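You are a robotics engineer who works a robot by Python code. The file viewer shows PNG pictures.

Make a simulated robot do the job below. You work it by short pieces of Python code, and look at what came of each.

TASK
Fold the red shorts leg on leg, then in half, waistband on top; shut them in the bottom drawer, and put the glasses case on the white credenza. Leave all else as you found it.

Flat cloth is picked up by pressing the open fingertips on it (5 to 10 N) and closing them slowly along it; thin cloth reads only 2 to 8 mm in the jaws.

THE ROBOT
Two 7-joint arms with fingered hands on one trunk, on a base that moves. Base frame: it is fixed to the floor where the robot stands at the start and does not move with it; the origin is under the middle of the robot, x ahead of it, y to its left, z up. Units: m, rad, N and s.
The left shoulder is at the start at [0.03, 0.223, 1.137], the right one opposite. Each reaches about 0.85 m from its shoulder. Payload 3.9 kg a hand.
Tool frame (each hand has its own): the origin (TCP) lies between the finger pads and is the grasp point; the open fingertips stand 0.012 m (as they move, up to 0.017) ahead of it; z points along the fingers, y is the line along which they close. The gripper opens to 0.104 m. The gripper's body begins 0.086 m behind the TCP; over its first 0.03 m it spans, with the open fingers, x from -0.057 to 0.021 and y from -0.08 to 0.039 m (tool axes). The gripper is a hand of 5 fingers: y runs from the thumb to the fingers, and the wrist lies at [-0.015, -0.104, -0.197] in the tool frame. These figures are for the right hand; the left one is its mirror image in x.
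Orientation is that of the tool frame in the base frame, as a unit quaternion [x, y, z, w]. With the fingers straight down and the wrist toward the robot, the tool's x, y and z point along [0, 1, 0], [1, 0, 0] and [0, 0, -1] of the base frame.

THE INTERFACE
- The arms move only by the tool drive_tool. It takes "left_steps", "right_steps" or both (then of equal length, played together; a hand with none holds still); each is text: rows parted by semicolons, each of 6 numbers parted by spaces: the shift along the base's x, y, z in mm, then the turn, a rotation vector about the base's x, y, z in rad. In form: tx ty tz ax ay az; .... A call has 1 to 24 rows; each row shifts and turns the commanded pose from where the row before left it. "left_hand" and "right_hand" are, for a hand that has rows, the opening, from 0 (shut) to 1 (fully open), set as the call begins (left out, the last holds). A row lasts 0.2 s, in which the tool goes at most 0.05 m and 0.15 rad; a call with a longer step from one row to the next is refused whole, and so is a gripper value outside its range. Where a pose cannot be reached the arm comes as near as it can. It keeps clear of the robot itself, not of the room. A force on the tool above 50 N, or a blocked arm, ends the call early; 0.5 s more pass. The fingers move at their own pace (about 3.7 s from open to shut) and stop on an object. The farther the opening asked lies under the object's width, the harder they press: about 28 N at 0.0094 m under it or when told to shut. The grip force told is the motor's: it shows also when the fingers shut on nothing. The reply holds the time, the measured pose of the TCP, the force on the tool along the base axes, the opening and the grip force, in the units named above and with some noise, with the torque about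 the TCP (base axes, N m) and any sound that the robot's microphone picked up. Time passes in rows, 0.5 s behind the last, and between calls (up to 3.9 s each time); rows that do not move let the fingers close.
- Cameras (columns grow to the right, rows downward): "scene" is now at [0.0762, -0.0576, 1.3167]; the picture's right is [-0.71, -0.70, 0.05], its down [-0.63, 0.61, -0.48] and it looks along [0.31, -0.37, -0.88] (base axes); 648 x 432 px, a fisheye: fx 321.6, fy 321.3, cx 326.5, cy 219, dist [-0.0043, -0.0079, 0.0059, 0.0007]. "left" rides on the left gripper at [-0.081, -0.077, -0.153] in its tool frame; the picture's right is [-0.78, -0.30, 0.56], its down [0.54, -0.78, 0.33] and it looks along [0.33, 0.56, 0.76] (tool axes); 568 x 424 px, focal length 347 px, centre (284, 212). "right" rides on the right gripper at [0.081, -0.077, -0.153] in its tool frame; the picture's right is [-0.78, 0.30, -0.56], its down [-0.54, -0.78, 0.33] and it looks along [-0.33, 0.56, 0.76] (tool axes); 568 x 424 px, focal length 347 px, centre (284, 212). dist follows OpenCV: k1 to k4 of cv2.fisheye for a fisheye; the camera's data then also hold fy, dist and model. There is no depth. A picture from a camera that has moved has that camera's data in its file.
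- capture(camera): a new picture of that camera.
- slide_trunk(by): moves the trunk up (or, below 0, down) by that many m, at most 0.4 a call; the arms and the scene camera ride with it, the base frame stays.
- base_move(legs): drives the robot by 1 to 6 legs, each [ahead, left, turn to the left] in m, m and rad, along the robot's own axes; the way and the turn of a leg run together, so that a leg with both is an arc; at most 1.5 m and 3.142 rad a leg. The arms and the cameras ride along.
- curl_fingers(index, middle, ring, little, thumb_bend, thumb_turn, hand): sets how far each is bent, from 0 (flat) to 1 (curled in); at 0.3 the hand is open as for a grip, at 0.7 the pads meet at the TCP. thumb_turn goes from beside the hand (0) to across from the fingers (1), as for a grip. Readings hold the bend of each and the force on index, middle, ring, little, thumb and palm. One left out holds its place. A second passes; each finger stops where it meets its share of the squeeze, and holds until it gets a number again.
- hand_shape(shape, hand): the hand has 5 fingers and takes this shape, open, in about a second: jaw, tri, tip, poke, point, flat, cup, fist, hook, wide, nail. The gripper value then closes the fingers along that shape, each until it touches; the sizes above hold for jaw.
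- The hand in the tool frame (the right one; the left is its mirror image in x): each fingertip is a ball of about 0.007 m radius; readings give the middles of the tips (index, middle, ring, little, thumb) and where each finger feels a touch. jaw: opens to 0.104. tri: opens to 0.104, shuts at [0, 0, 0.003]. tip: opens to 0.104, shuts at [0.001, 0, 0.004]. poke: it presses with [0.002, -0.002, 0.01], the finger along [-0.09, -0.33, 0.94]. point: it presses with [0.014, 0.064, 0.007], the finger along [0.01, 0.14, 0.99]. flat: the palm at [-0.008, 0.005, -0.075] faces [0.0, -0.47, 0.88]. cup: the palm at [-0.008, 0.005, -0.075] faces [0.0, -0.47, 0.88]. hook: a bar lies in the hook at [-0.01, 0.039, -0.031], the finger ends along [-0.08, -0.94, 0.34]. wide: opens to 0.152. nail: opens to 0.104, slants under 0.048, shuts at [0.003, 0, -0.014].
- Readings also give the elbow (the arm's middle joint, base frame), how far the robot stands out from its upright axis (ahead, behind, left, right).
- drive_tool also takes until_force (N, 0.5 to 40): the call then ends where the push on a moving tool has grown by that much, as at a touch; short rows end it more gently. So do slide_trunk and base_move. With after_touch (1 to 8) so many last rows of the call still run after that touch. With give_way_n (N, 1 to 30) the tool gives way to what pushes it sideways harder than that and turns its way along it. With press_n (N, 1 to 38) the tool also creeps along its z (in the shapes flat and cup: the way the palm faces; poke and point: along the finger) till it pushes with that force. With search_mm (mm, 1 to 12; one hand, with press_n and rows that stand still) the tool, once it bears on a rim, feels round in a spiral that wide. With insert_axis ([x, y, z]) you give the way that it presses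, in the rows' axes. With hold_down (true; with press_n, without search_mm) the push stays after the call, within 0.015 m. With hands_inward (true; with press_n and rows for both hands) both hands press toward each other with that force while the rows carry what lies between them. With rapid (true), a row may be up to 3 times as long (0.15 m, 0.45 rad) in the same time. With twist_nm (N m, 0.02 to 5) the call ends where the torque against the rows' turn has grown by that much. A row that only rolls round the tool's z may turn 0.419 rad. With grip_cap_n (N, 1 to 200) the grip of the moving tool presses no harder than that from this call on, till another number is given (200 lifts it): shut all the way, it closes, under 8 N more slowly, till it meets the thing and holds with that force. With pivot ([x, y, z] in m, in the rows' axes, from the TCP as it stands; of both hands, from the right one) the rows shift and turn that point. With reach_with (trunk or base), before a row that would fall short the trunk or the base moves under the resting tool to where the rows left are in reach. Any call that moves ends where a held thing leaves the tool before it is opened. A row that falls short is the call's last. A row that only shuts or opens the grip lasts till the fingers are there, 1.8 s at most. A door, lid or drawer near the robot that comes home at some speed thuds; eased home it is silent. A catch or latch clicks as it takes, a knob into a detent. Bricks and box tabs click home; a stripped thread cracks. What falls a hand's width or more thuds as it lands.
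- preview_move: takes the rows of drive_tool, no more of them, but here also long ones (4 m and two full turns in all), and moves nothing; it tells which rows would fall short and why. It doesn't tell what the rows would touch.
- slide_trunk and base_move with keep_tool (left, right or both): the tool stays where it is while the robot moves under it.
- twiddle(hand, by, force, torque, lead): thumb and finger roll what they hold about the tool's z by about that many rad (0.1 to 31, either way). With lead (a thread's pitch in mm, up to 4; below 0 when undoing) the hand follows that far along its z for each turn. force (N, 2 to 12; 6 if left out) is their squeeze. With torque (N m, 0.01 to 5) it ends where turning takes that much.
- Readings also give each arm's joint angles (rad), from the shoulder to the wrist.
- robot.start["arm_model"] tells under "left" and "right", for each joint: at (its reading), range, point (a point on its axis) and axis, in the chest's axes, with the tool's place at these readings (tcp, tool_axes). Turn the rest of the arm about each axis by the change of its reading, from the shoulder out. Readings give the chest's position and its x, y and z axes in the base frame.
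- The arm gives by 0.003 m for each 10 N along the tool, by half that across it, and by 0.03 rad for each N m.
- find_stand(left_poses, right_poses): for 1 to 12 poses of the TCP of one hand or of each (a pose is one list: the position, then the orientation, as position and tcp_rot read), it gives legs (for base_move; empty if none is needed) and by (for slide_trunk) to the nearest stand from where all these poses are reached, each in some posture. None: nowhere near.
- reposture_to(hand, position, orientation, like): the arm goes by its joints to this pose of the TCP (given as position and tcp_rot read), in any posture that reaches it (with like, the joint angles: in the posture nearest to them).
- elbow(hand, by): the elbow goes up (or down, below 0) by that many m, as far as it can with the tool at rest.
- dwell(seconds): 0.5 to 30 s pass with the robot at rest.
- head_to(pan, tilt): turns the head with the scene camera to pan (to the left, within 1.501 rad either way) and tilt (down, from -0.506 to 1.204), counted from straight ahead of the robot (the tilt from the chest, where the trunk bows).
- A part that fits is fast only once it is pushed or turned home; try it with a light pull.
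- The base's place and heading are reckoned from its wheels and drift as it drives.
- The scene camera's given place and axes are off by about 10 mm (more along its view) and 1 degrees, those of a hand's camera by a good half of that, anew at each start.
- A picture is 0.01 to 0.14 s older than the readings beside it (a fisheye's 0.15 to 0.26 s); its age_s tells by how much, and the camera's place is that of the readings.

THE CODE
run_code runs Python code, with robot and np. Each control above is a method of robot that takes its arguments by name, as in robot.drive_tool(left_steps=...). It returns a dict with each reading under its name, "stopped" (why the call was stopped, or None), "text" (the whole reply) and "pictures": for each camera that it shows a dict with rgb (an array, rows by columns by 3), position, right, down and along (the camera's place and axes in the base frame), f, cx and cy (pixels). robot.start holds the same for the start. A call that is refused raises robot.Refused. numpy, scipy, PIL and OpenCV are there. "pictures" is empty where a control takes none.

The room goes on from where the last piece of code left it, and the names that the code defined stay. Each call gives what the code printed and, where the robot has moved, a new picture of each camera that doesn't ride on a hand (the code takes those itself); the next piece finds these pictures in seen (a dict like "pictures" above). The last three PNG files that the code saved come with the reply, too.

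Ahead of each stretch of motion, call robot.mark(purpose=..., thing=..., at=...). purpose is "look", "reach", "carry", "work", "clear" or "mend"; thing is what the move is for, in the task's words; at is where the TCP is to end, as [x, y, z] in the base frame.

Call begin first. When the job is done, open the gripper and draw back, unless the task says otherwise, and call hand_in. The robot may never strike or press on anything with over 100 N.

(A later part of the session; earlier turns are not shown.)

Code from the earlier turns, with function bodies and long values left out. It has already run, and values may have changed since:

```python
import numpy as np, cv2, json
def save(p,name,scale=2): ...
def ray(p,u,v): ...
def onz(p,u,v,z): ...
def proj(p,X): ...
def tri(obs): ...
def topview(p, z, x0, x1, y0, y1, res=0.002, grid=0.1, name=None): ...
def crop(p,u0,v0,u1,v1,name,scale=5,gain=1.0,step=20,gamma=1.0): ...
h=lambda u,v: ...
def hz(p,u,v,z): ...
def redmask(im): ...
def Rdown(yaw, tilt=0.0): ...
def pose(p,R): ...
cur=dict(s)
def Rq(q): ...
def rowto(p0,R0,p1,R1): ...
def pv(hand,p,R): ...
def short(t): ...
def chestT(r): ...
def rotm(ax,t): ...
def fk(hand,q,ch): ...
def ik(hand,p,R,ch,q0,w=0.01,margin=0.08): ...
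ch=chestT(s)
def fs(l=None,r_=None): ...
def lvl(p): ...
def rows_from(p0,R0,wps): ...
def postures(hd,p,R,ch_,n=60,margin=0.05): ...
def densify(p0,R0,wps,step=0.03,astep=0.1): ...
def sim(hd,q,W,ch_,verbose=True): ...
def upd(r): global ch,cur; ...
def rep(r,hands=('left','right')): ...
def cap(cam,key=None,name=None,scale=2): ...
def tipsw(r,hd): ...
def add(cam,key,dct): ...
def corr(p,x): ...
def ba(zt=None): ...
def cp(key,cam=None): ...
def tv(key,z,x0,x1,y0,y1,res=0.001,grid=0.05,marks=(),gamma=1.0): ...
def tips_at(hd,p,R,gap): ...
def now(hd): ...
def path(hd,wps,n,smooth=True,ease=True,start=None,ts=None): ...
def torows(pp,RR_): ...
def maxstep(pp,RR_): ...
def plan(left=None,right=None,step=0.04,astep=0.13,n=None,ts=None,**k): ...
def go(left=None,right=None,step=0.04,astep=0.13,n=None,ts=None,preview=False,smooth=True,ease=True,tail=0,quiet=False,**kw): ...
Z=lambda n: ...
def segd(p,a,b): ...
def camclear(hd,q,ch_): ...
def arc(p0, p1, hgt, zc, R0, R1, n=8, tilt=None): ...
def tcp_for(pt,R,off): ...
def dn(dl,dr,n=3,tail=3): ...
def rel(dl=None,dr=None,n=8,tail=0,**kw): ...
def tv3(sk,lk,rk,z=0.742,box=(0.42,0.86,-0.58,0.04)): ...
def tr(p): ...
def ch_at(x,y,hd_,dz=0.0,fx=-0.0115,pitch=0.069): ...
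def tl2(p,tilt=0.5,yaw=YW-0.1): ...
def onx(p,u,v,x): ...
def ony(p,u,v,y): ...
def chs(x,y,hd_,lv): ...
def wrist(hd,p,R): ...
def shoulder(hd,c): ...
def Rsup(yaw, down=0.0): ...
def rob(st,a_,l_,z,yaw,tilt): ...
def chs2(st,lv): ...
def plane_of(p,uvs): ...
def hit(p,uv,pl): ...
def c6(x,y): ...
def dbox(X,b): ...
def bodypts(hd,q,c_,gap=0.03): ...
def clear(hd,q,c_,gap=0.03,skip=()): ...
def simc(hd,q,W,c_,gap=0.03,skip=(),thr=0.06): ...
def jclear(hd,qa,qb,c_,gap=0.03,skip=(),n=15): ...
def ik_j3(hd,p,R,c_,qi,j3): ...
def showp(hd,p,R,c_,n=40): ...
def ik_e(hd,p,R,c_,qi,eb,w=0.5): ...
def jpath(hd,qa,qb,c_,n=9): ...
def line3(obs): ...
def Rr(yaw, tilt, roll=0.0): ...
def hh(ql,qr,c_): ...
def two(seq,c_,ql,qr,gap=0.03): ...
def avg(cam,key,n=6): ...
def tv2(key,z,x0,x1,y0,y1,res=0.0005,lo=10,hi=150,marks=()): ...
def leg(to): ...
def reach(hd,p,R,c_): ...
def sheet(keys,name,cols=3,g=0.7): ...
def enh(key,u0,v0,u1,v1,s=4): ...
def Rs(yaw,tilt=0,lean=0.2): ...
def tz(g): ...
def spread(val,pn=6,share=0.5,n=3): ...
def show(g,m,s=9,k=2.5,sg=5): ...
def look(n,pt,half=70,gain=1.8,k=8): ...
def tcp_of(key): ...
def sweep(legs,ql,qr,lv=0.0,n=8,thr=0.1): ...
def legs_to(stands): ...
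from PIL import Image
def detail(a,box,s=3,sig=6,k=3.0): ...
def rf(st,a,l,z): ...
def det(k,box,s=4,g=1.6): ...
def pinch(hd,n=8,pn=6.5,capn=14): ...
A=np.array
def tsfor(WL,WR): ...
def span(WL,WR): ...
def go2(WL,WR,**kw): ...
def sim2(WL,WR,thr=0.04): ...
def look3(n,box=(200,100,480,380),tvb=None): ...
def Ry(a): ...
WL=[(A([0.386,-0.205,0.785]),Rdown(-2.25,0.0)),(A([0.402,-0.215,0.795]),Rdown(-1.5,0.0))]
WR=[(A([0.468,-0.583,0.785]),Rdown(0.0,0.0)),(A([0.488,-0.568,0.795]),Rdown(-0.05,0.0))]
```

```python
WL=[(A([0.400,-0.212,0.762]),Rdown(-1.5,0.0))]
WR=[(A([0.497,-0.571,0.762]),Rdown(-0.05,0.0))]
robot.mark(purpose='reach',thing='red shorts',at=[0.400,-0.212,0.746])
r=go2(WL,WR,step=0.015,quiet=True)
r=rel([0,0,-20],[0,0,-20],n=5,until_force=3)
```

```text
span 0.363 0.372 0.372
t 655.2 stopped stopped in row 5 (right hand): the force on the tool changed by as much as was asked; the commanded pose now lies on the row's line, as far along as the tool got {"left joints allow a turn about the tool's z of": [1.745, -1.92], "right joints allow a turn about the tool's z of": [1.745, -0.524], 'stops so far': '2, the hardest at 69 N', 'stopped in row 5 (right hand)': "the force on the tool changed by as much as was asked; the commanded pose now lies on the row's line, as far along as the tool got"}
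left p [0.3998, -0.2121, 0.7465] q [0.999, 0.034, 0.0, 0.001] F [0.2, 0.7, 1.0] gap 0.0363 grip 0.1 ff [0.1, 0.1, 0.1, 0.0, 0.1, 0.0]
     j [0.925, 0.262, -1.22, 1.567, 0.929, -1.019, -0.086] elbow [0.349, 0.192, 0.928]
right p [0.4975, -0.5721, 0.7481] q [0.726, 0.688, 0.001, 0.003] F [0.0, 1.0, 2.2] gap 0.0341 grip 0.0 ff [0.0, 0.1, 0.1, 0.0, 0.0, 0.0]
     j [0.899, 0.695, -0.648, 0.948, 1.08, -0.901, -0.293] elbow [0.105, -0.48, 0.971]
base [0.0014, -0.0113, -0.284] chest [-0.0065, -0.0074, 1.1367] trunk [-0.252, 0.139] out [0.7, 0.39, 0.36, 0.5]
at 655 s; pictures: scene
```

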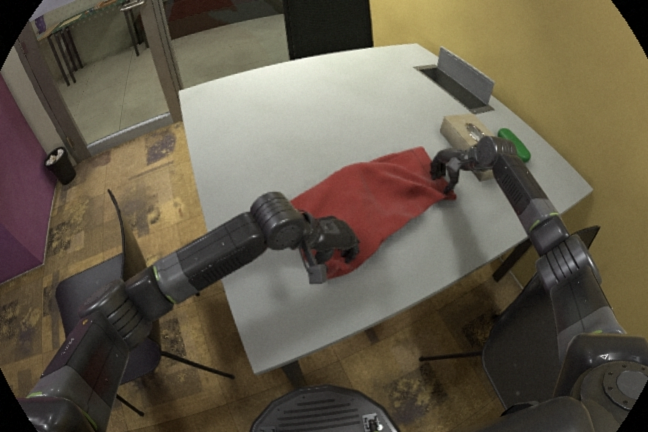

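```python
r=rel([0,0,0],[0,0,0],n=3,press_n=7)
r=pinch(['left','right'],pn=7)
robot.mark(purpose='work',thing='red shorts',at=[0.42,-0.2,0.83])
WL=[(A([0.402,-0.21,0.775]),Rdown(-1.5,0.0)),(A([0.42,-0.195,0.84]),Ry(-0.1)@Rdown(-1.5,0.0))]
WR=[(A([0.498,-0.57,0.775]),Rdown(-0.07,0.03)),(A([0.505,-0.565,0.82]),Rdown(-0.15,0.15))]
r=go2(WL,WR,step=0.015)
look3(139,(240,100,500,330))
```

```text
t 656.4 stopped None {'left_mean force': [0.27, 0.99, 5.26], 'right_mean force': [0.38, 1.03, 4.04], "left joints allow a turn about the tool's z of": [1.745, -1.745], "right joints allow a turn about the tool's z of": [1.745, -0.524], 'stops so far': '2, the hardest at 69 N'}
left p [0.3995, -0.2126, 0.745] q [0.999, 0.034, 0.001, 0.003] F [0.0, 1.8, 7.9] gap 0.036 grip 0.1 ff [0.1, 0.0, 0.0, 0.1, 0.0, 0.1]
     j [0.922, 0.26, -1.22, 1.56, 0.927, -1.012, -0.091] elbow [0.348, 0.192, 0.927]
right p [0.497, -0.5713, 0.7468] q [0.726, 0.688, 0.001, 0.004] F [0.3, 0.6, 5.1] gap 0.0372 grip 0.1 ff [0.1, 0.0, 0.1, 0.0, 0.0, 0.0]
     j [0.895, 0.691, -0.646, 0.944, 1.08, -0.894, -0.295] elbow [0.105, -0.479, 0.97]
base [0.0014, -0.0113, -0.284] chest [-0.0075, -0.0066, 1.1368] trunk [-0.252, 0.139] out [0.7, 0.39, 0.36, 0.5]
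t 659.9 stopped None {'left_mean force': [1.6, 0.01, 7.21], 'right_mean force': [1.17, 1.6, 7.04], "left joints allow a turn about the tool's z of": [1.745, -1.745], "right joints allow a turn about the tool's z of": [1.745, -0.524], 'stops so far': '2, the hardest at 69 N'}
left p [0.4004, -0.2125, 0.7465] q [0.999, 0.034, 0.003, 0.003] F [2.0, 0.2, 7.2] gap 0.0037 grip 13.9 ff [0.1, 0.0, 0.0, 0.1, 0.1, 0.1]
     j [0.923, 0.26, -1.22, 1.564, 0.925, -1.016, -0.089] elbow [0.349, 0.192, 0.928]
right p [0.4984, -0.5717, 0.748] q [0.726, 0.688, 0.001, 0.004] F [0.2, 1.2, 7.4] gap 0.0 grip 13.6 ff [0.0, 0.0, 0.1, 0.1, 0.1, 0.0]
     j [0.902, 0.688, -0.646, 0.935, 1.082, -0.897, -0.3] elbow [0.107, -0.479, 0.971]
base [0.0014, -0.0114, -0.284] chest [-0.0074, -0.0065, 1.1368] trunk [-0.252, 0.139] out [0.68, 0.39, 0.36, 0.5]
span 0.372 0.38 0.38
t 662.1 stopped None {"left joints allow a turn about the tool's z of": [2.967, -1.571], "right joints allow a turn about the tool's z of": [2.094, -0.873], 'stops so far': '2, the hardest at 69 N'}
left p [0.4196, -0.1946, 0.8367] q [0.998, 0.034, 0.045, 0.0] F [0.5, -0.5, -0.9] gap 0.0031 grip 13.8 ff [0.0, 0.0, 0.0, 0.0, 0.1, 0.1]
     j [1.051, 0.321, -1.152, 1.745, 0.951, -1.19, -0.012] elbow [0.374, 0.205, 0.965]
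right p [0.5037, -0.5646, 0.8157] q [0.756, 0.65, 0.049, 0.054] F [0.3, 1.4, -1.2] gap 0.0 grip 14.1 ff [0.0, 0.1, 0.0, 0.0, 0.0, 0.0]
     j [0.838, 0.794, -0.586, 1.241, 0.958, -0.894, 0.0] elbow [0.074, -0.497, 0.975]
base [0.0014, -0.0113, -0.284] chest [-0.006, -0.0078, 1.1367] trunk [-0.252, 0.139] out [0.68, 0.39, 0.38, 0.53]
at 662 s; pictures: scene, a.png, c.png
```

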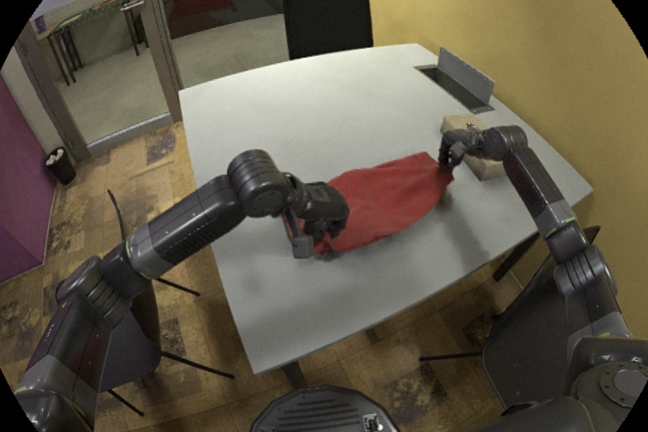

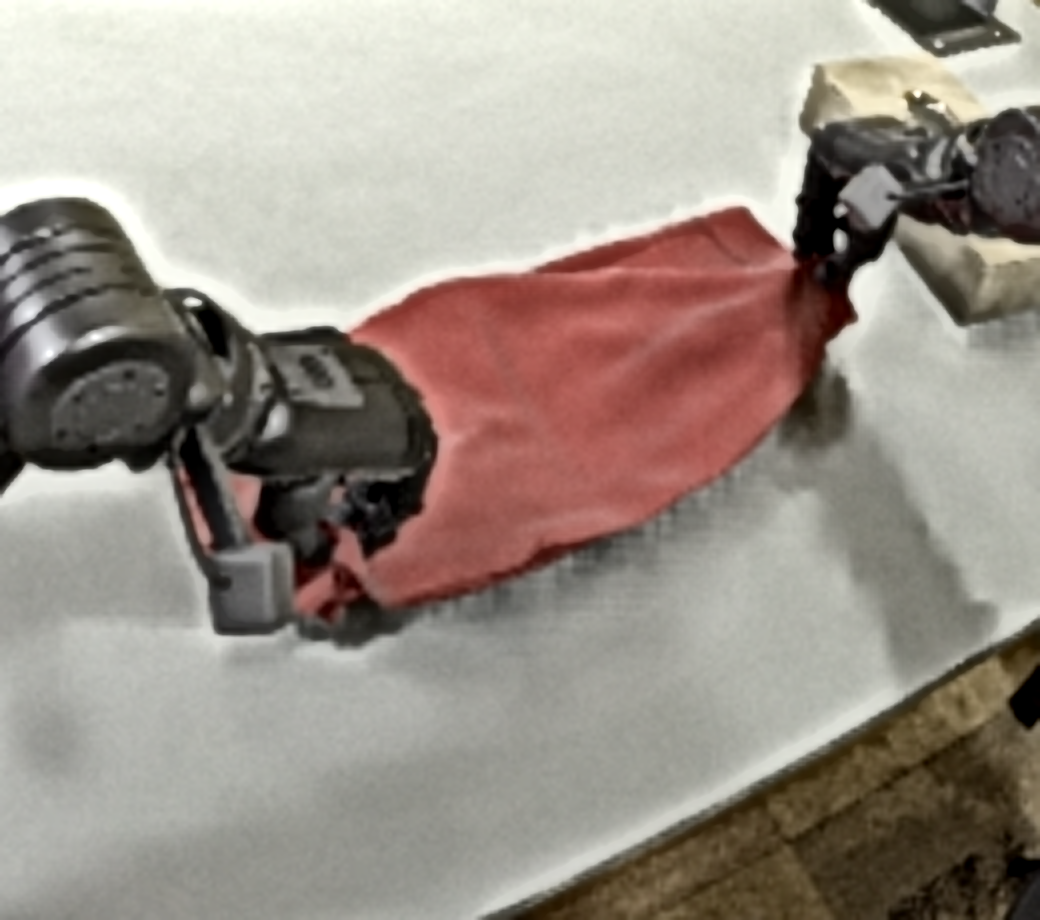

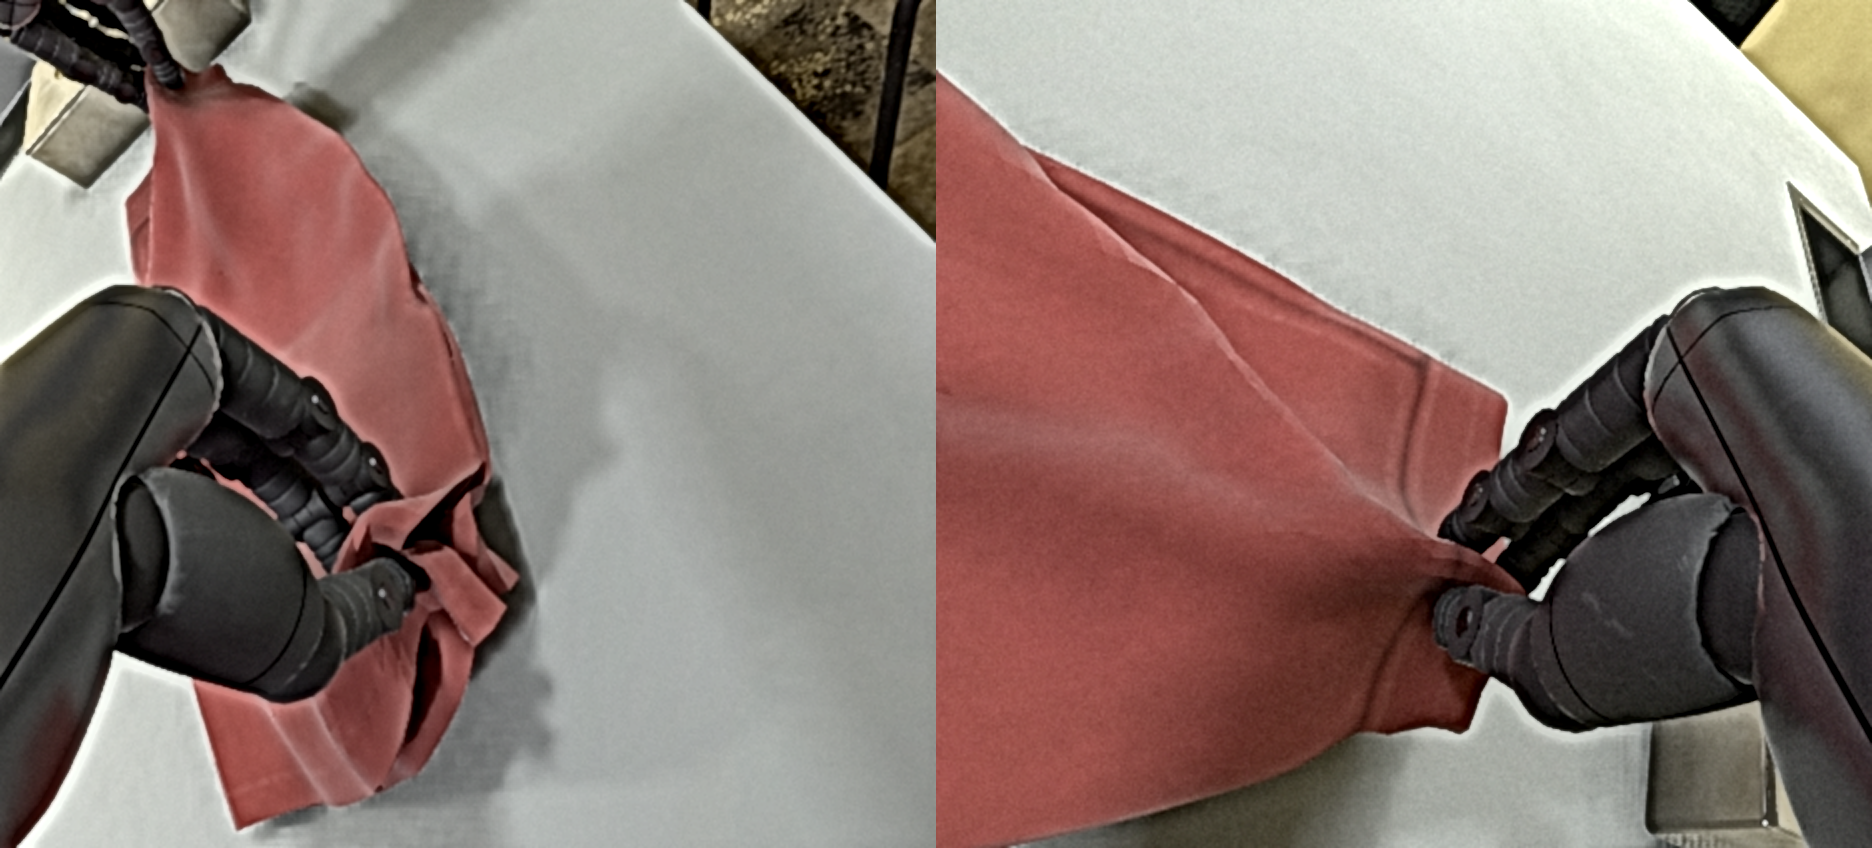

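```python
WL=[(A([0.48,-0.17,0.96]),Ry(-0.1)@Rdown(-1.55,0.0)),(A([0.56,-0.11,1.065]),Ry(-0.1)@Rdown(-1.6,0.05))]
WR=[(A([0.53,-0.538,0.90]),Rdown(-0.2,0.15)),(A([0.56,-0.472,0.975]),Rdown(-0.25,0.1))]
sim2(WL,WR)
robot.mark(purpose='work',thing='red shorts',at=[0.56,-0.11,1.065])
r=go2(WL,WR,step=0.025)
look3(140,(200,40,500,320))
```

```text
span 0.373 0.38 0.373
 L
    [ 0.48 -0.17  0.96] [ 1.29  0.34 -1.    1.63  1.24 -1.36 -0.18] err 0.0 elb [0.41 0.2  1.03] {}
    [ 0.56  -0.11   1.065] [ 1.47  0.39 -0.85  1.35  1.48 -1.51 -0.49] err 0.0 elb [0.42 0.22 1.1 ] {}
 R
    [ 0.53  -0.538  0.9  ] [ 0.99  0.76 -0.6   1.32  0.86 -1.09  0.17] err 0.0 elb [ 0.11 -0.5   1.  ] {}
    [ 0.56  -0.472  0.975] [ 1.2   0.62 -0.67  1.34  0.75 -1.35  0.34] err 0.0 elb [ 0.16 -0.47  1.03] {}
span 0.373 0.38 0.373
t 666.3 stopped None {"left joints allow a turn about the tool's z of": [1.047, -3.316], "right joints allow a turn about the tool's z of": [1.745, -1.222], 'stops so far': '2, the hardest at 69 N'}
left p [0.5599, -0.1102, 1.0649] q [0.998, -0.011, 0.05, 0.023] F [0.1, -0.2, -0.8] gap 0.0 grip 13.8 ff [0.1, 0.0, 0.0, 0.1, 0.0, 0.0]
     j [1.478, 0.403, -0.853, 1.361, 1.48, -1.501, -0.478] elbow [0.419, 0.221, 1.097]
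right p [0.561, -0.4716, 0.9749] q [0.787, 0.615, 0.032, 0.041] F [0.5, 1.3, -1.5] gap 0.0 grip 14.5 ff [0.1, 0.1, 0.0, 0.1, 0.0, 0.1]
     j [1.194, 0.611, -0.653, 1.347, 0.745, -1.353, 0.339] elbow [0.162, -0.473, 1.029]
base [0.0014, -0.0113, -0.284] chest [-0.0048, -0.007, 1.1365] trunk [-0.252, 0.139] out [0.71, 0.39, 0.42, 0.48]
at 667 s; pictures: scene, a.png, c.png
```

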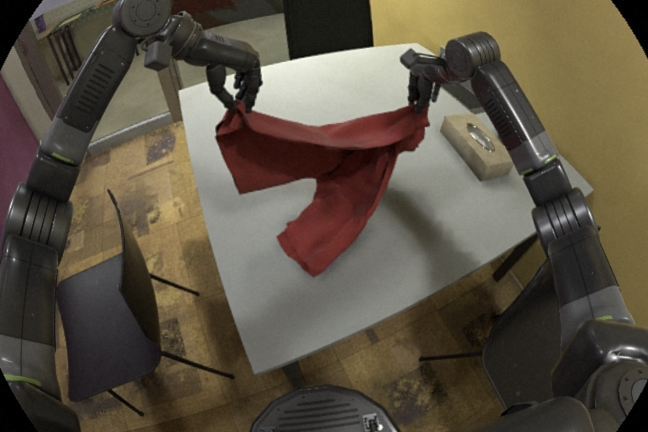

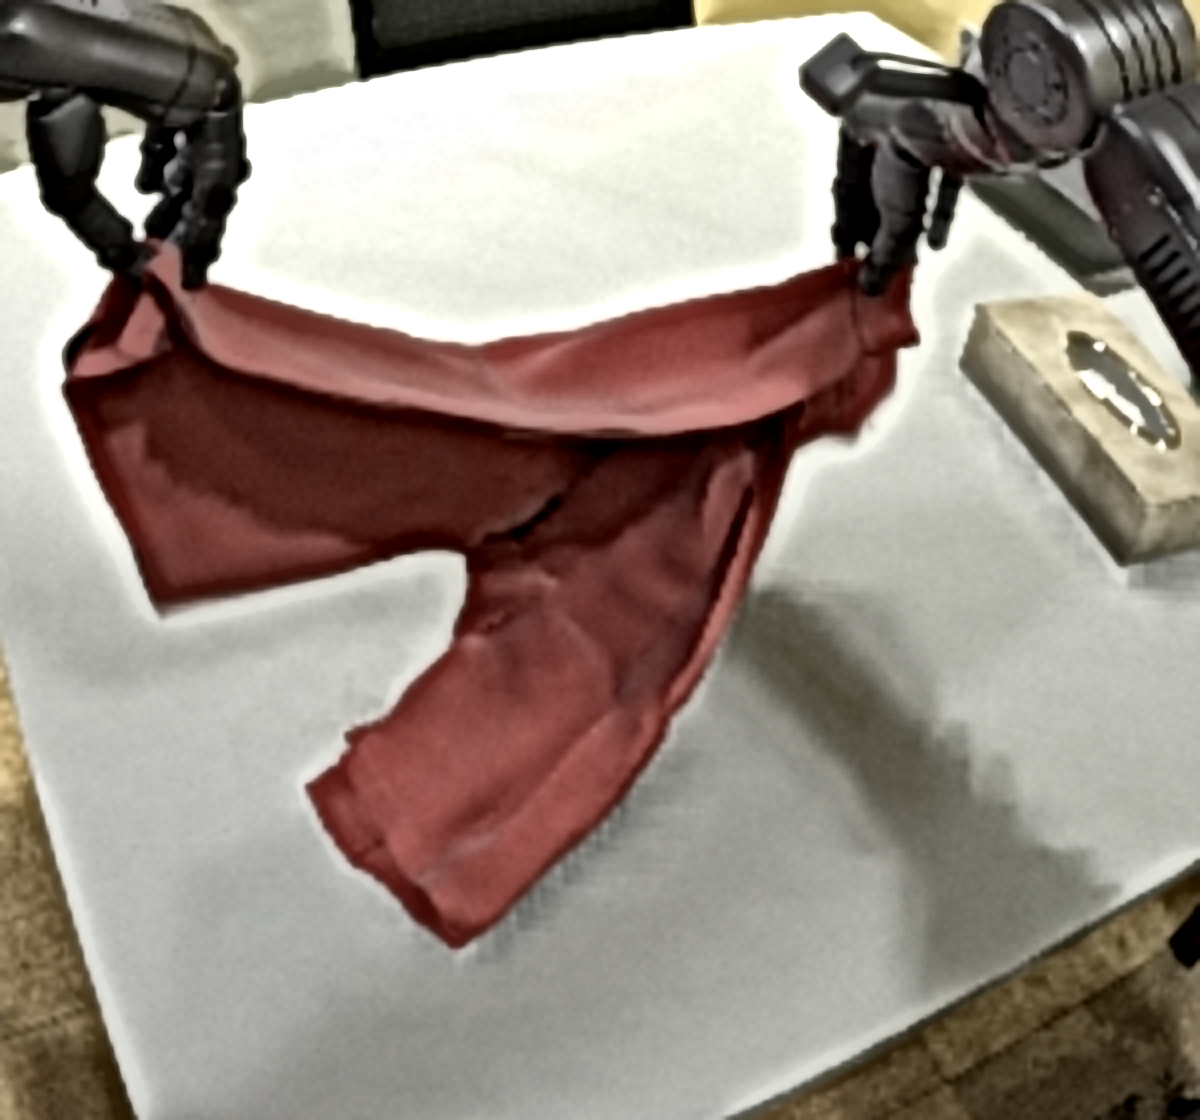

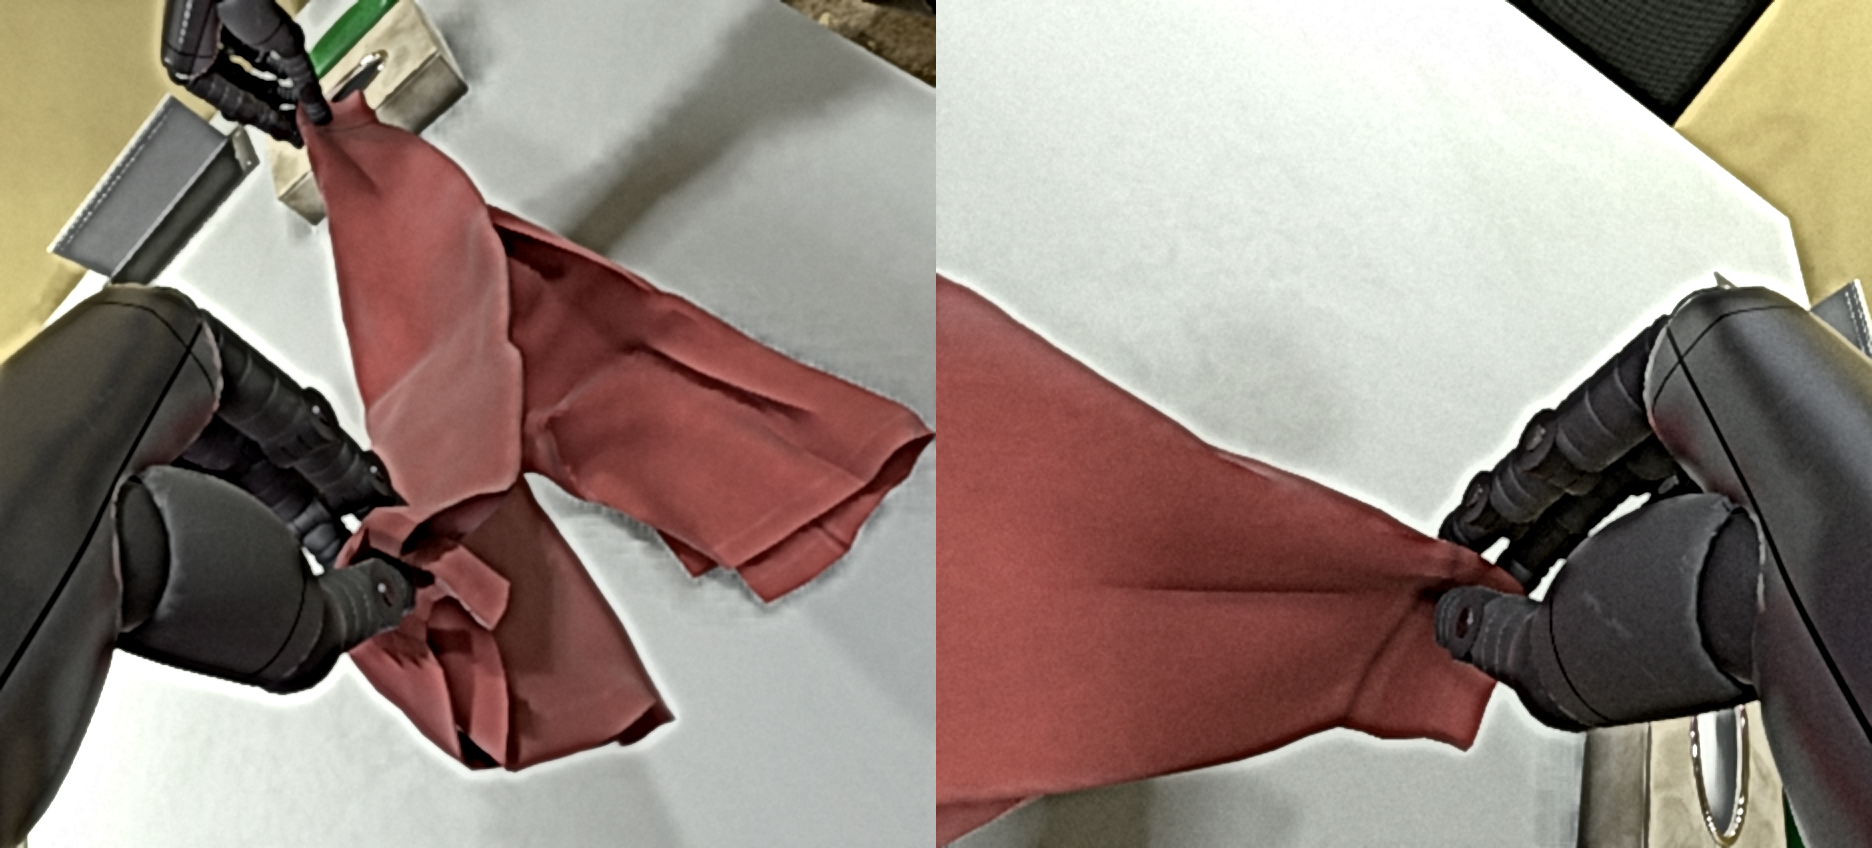

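```python
avg('left','l140',12); avg('scene','s140',16)
Image.fromarray(det('l140',(340,90,568,320),5,1.7)).save('c.png')
print('seam end',tri([(cp('l140'),519,272),(cp('s140'),289.5,255)]))
Image.fromarray(np.hstack([tv2('l140',0.738,0.32,0.68,-0.42,-0.04,res=0.0005,lo=15,hi=150),tv2('s140',0.738,0.32,0.68,-0.42,-0.04,res=0.0005,lo=15,hi=150)])).save('b.png')
```

```text
seam end (array([ 0.4712, -0.1325,  0.7219]), [0.0018, 0.0018])
at 669 s; pictures: c.png, b.png
```

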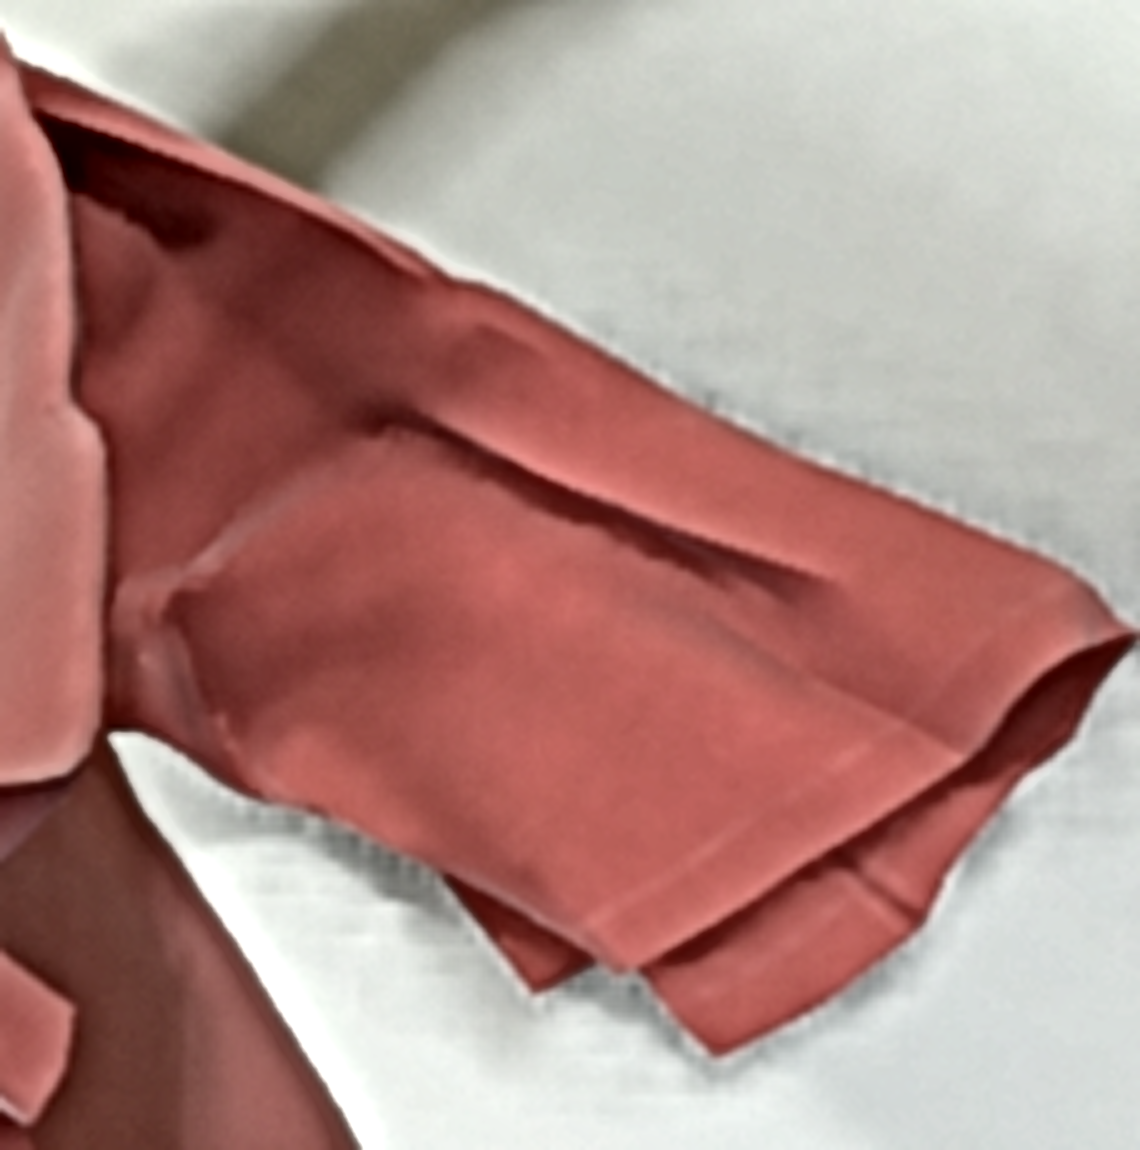

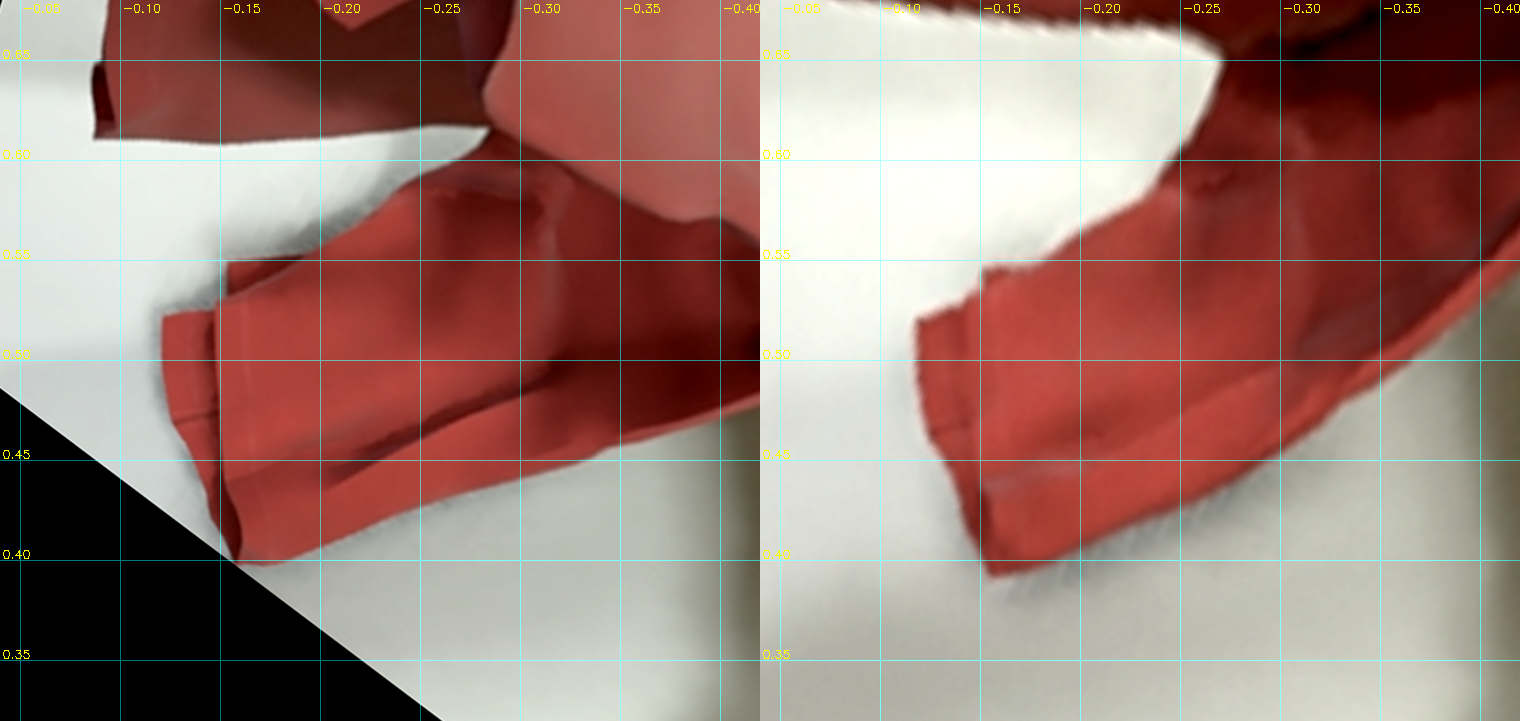

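```python
WL=[(A([0.645,-0.115,0.98]),Ry(-0.3)@Rdown(-1.5,0.05)),(A([0.715,-0.125,0.87]),Ry(-0.45)@Rdown(-1.4,0.03)),(A([0.745,-0.135,0.785]),Ry(-0.55)@Rdown(-1.35,0.0))]
WR=[(A([0.595,-0.47,0.955]),Rdown(-0.25,0.15)),(A([0.62,-0.467,0.93]),Rdown(-0.25,0.2)),(A([0.635,-0.465,0.91]),Rdown(-0.25,0.22))]
sim2(WL,WR)
robot.mark(purpose='mend',thing='red shorts',at=[0.745,-0.135,0.785])
r=go2(WL,WR,step=0.028)
look3(141,(200,80,480,330))
```

```text
span 0.358 0.372 0.37
 L
    [ 0.645 -0.115  0.98 ] [ 1.36  0.39 -0.92  1.23  1.27 -1.21 -0.66] err 0.0 elb [0.42 0.22 1.06] {}
    [ 0.715 -0.125  0.87 ] [ 1.23  0.29 -0.97  0.95  1.13 -0.86 -0.83] err 0.0 elb [0.4  0.19 1.02] {}
    [ 0.745 -0.135  0.785] [ 1.17  0.13 -0.96  0.61  1.14 -0.57 -1.04] err 0.0 elb [0.39 0.14 0.99] {}
 R
    [ 0.595 -0.47   0.955] [ 1.19  0.55 -0.67  1.22  0.69 -1.22  0.32] err 0.0 elb [ 0.18 -0.46  1.02] {}
    [ 0.62  -0.467  0.93 ] [ 1.17  0.49 -0.69  1.13  0.64 -1.09  0.31] err 0.0 elb [ 0.19 -0.44  1.01] {}
    [ 0.635 -0.465  0.91 ] [ 1.17  0.46 -0.7   1.06  0.62 -1.01  0.3 ] err 0.0 elb [ 0.2  -0.43  1.01] {}
span 0.358 0.372 0.37
t 673.2 stopped None {"left joints allow a turn about the tool's z of": [0.175, -0.175], "right joints allow a turn about the tool's z of": [1.396, -0.873], 'stops so far': '2, the hardest at 69 N'}
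left p [0.7444, -0.1355, 0.7851] q [0.957, 0.101, 0.271, 0.03] F [-0.1, -0.4, -0.5] gap 0.0 grip 14.2 ff [0.1, 0.0, 0.1, 0.0, 0.0, 0.0]
     j [1.155, 0.127, -0.915, 0.613, 1.119, -0.59, -1.068] elbow [0.383, 0.139, 0.994]
right p [0.6348, -0.4653, 0.9094] q [0.787, 0.608, 0.063, 0.084] F [0.5, 1.3, -1.4] gap 0.0 grip 14.0 ff [0.0, 0.0, 0.0, 0.0, 0.0, 0.1]
     j [1.173, 0.452, -0.716, 1.052, 0.613, -1.021, 0.318] elbow [0.194, -0.434, 1.013]
base [0.0014, -0.0113, -0.284] chest [-0.0048, -0.0072, 1.1378] trunk [-0.252, 0.139] out [0.78, 0.39, 0.33, 0.43]
at 673 s; pictures: scene, a.png, c.png
```

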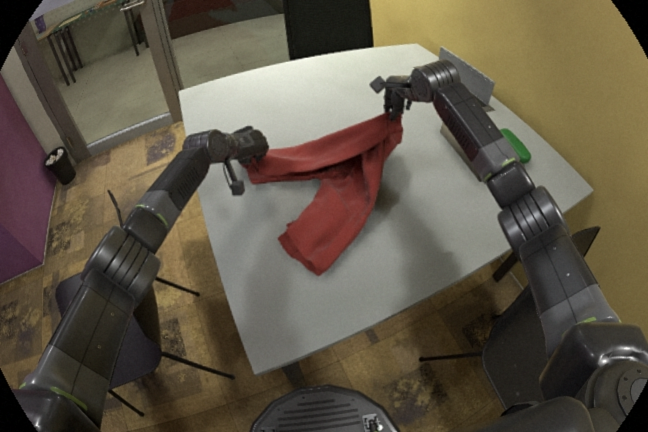

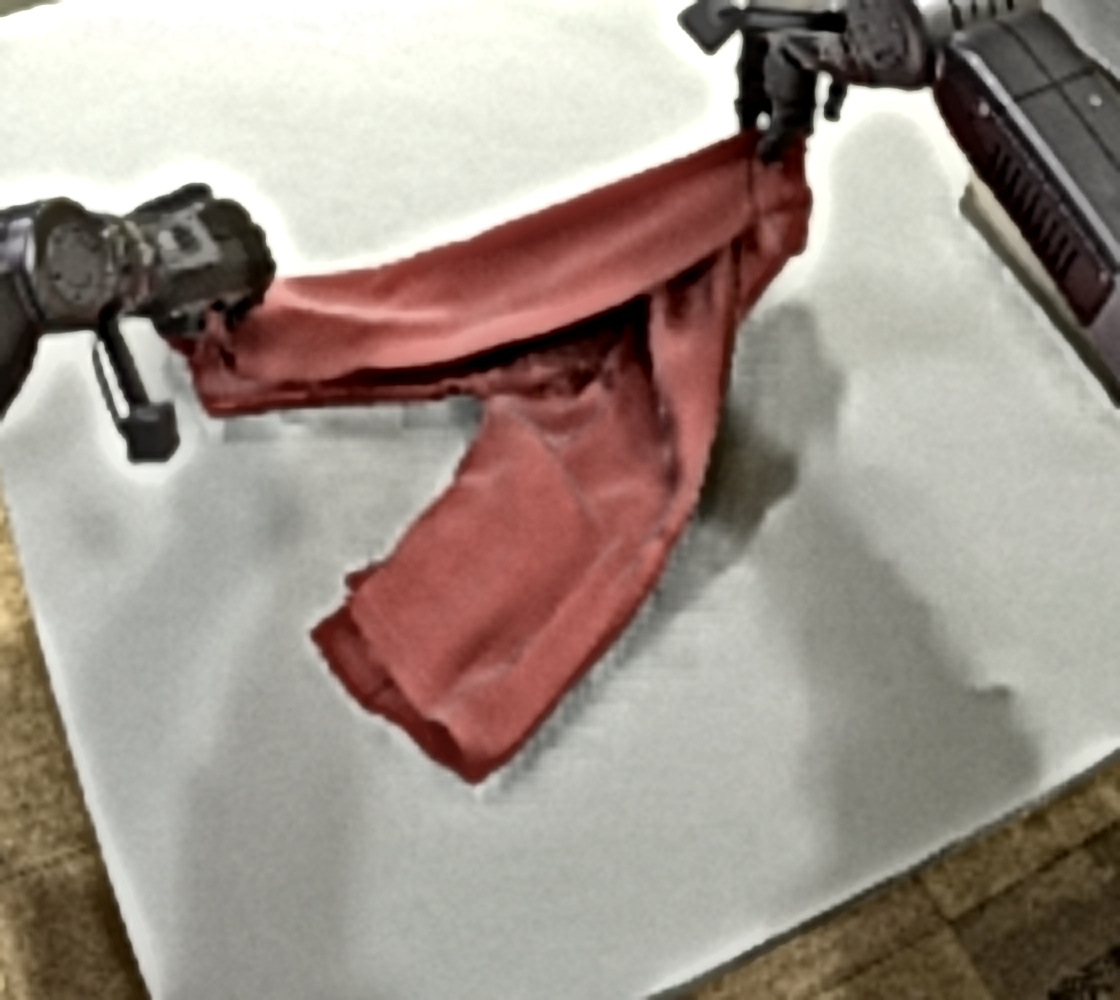

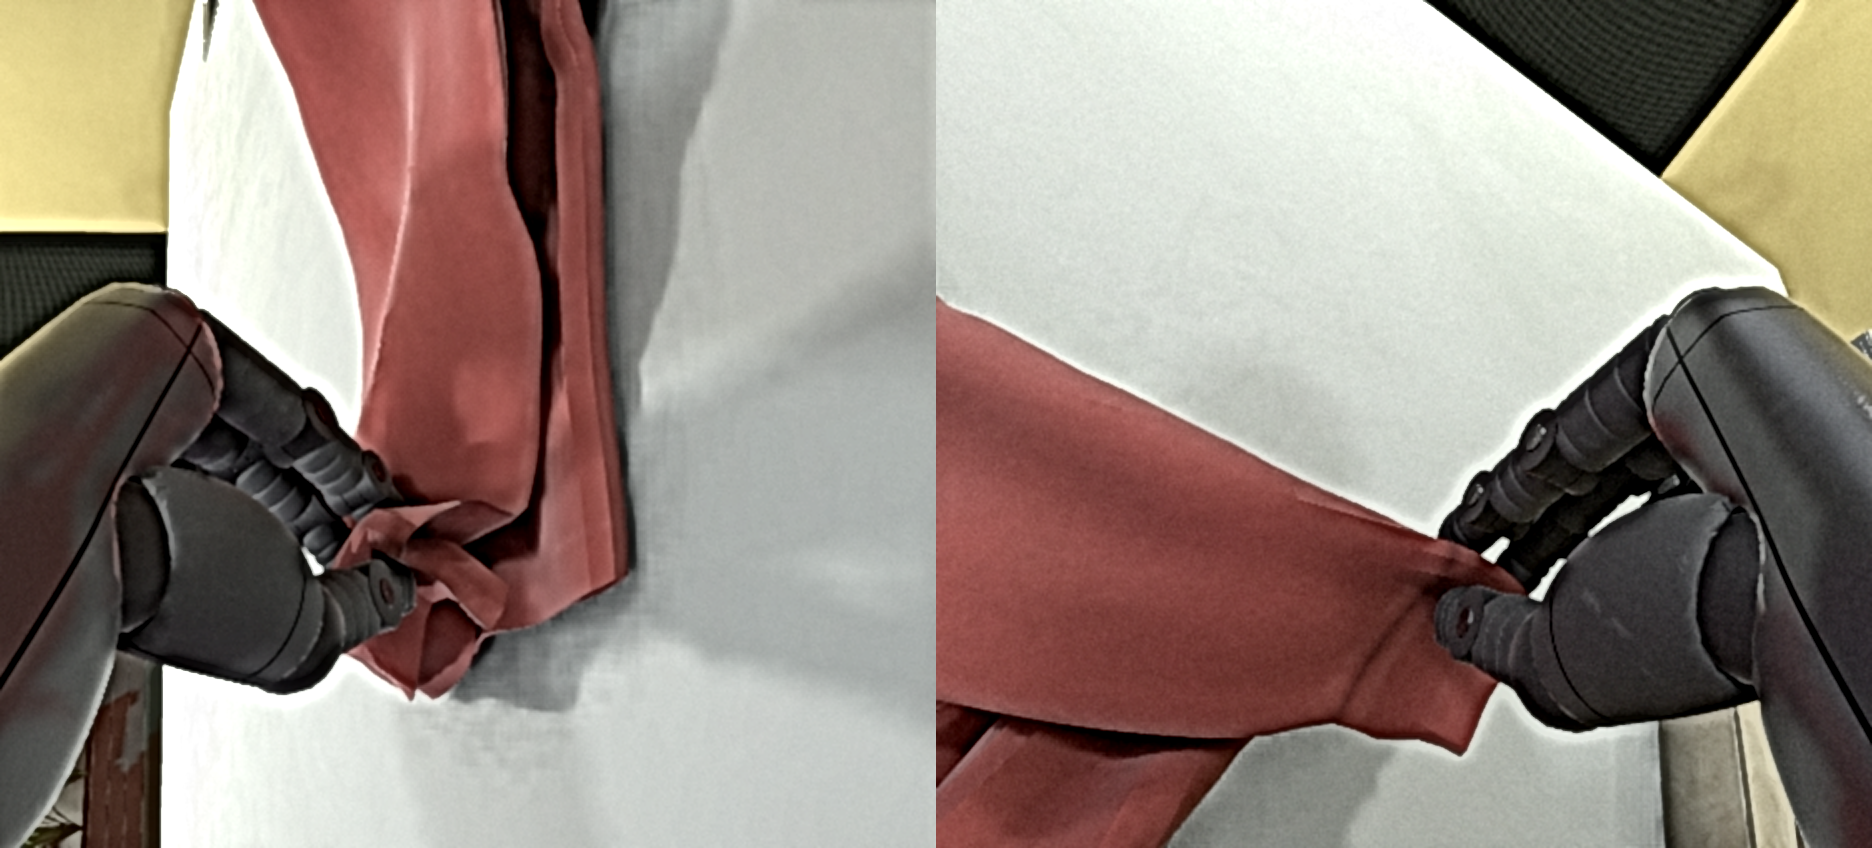

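```python
robot.mark(purpose='reach',thing='red shorts',at=[0.47,-0.13,0.79])
r=rel([0,0,0],None,n=3,left_hand=0.32)
WL=[(A([0.725,-0.125,0.835]),Ry(-0.5)@Rdown(-1.3,0.0)),(A([0.58,-0.11,0.86]),Rdown(-0.6,0.1)),(A([0.472,-0.13,0.79]),Rdown(-0.1,0.0))]
simc('left',A(cur['left_joint angles']),WL,ch)
r=go(WL,step=0.035)
avg('left','l142',8); avg('scene','s142',8)
Image.fromarray(det('l142',(200,100,568,424),3,1.6)).save('c.png')
Image.fromarray(tv2('l142',0.735,0.38,0.62,-0.28,-0.06,res=0.0003,lo=15,hi=150,marks=[t for t in tipsw(cur,'left')])).save('b.png')
```

```text
t 674.7 stopped None {'left_mean force': [0.04, -0.33, -0.35], 'right_mean force': [0.29, 1.21, -1.37], "left joints allow a turn about the tool's z of": [0.175, -0.175], 'stops so far': '2, the hardest at 69 N'}
left p [0.7445, -0.1351, 0.7849] q [0.957, 0.102, 0.271, 0.028] F [0.1, -0.3, -0.3] gap 0.0344 grip 0.0 ff [0.0, 0.1, 0.0, 0.0, 0.1, 0.0]
     j [1.155, 0.127, -0.915, 0.613, 1.117, -0.59, -1.068] elbow [0.383, 0.139, 0.994]
base [0.0014, -0.0113, -0.284] chest [-0.0048, -0.0071, 1.1378] trunk [-0.252, 0.139] out [0.8, 0.39, 0.33, 0.43]
    [ 0.725 -0.125  0.835] [ 1.15  0.25 -0.92  0.93  0.95 -0.75 -0.72] err 0.0 elb [0.39 0.18 0.99] {}
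    [ 0.58 -0.11  0.86] [ 0.89  0.32 -0.75  1.64  0.46 -1.35  0.48] err 0.0 elb [0.35 0.22 0.93] {}
    [ 0.472 -0.13   0.79 ] [ 0.68  0.12 -0.89  1.76 -0.02 -1.73  1.04] err 0.0 elb [0.29 0.17 0.87] {'table': (0.05, 'hand'), 'backL': (0.043, 'upper')}
t 678.2 stopped None {"left joints allow a turn about the tool's z of": [4.014, -0.524], 'stops so far': '2, the hardest at 69 N'}
left p [0.4703, -0.1297, 0.7904] q [0.741, 0.671, 0.001, 0.0] F [0.3, 0.5, 0.1] gap 0.0341 grip 0.0 ff [0.0, 0.1, 0.0, 0.0, 0.0, 0.0]
     j [0.745, 0.175, -0.977, 1.768, 0.063, -1.735, 1.131] elbow [0.308, 0.177, 0.887]
base [0.0014, -0.0113, -0.284] chest [-0.0056, -0.0072, 1.1368] trunk [-0.252, 0.139] out [0.77, 0.39, 0.33, 0.43]
at 678 s; pictures: scene, c.png, b.png
```

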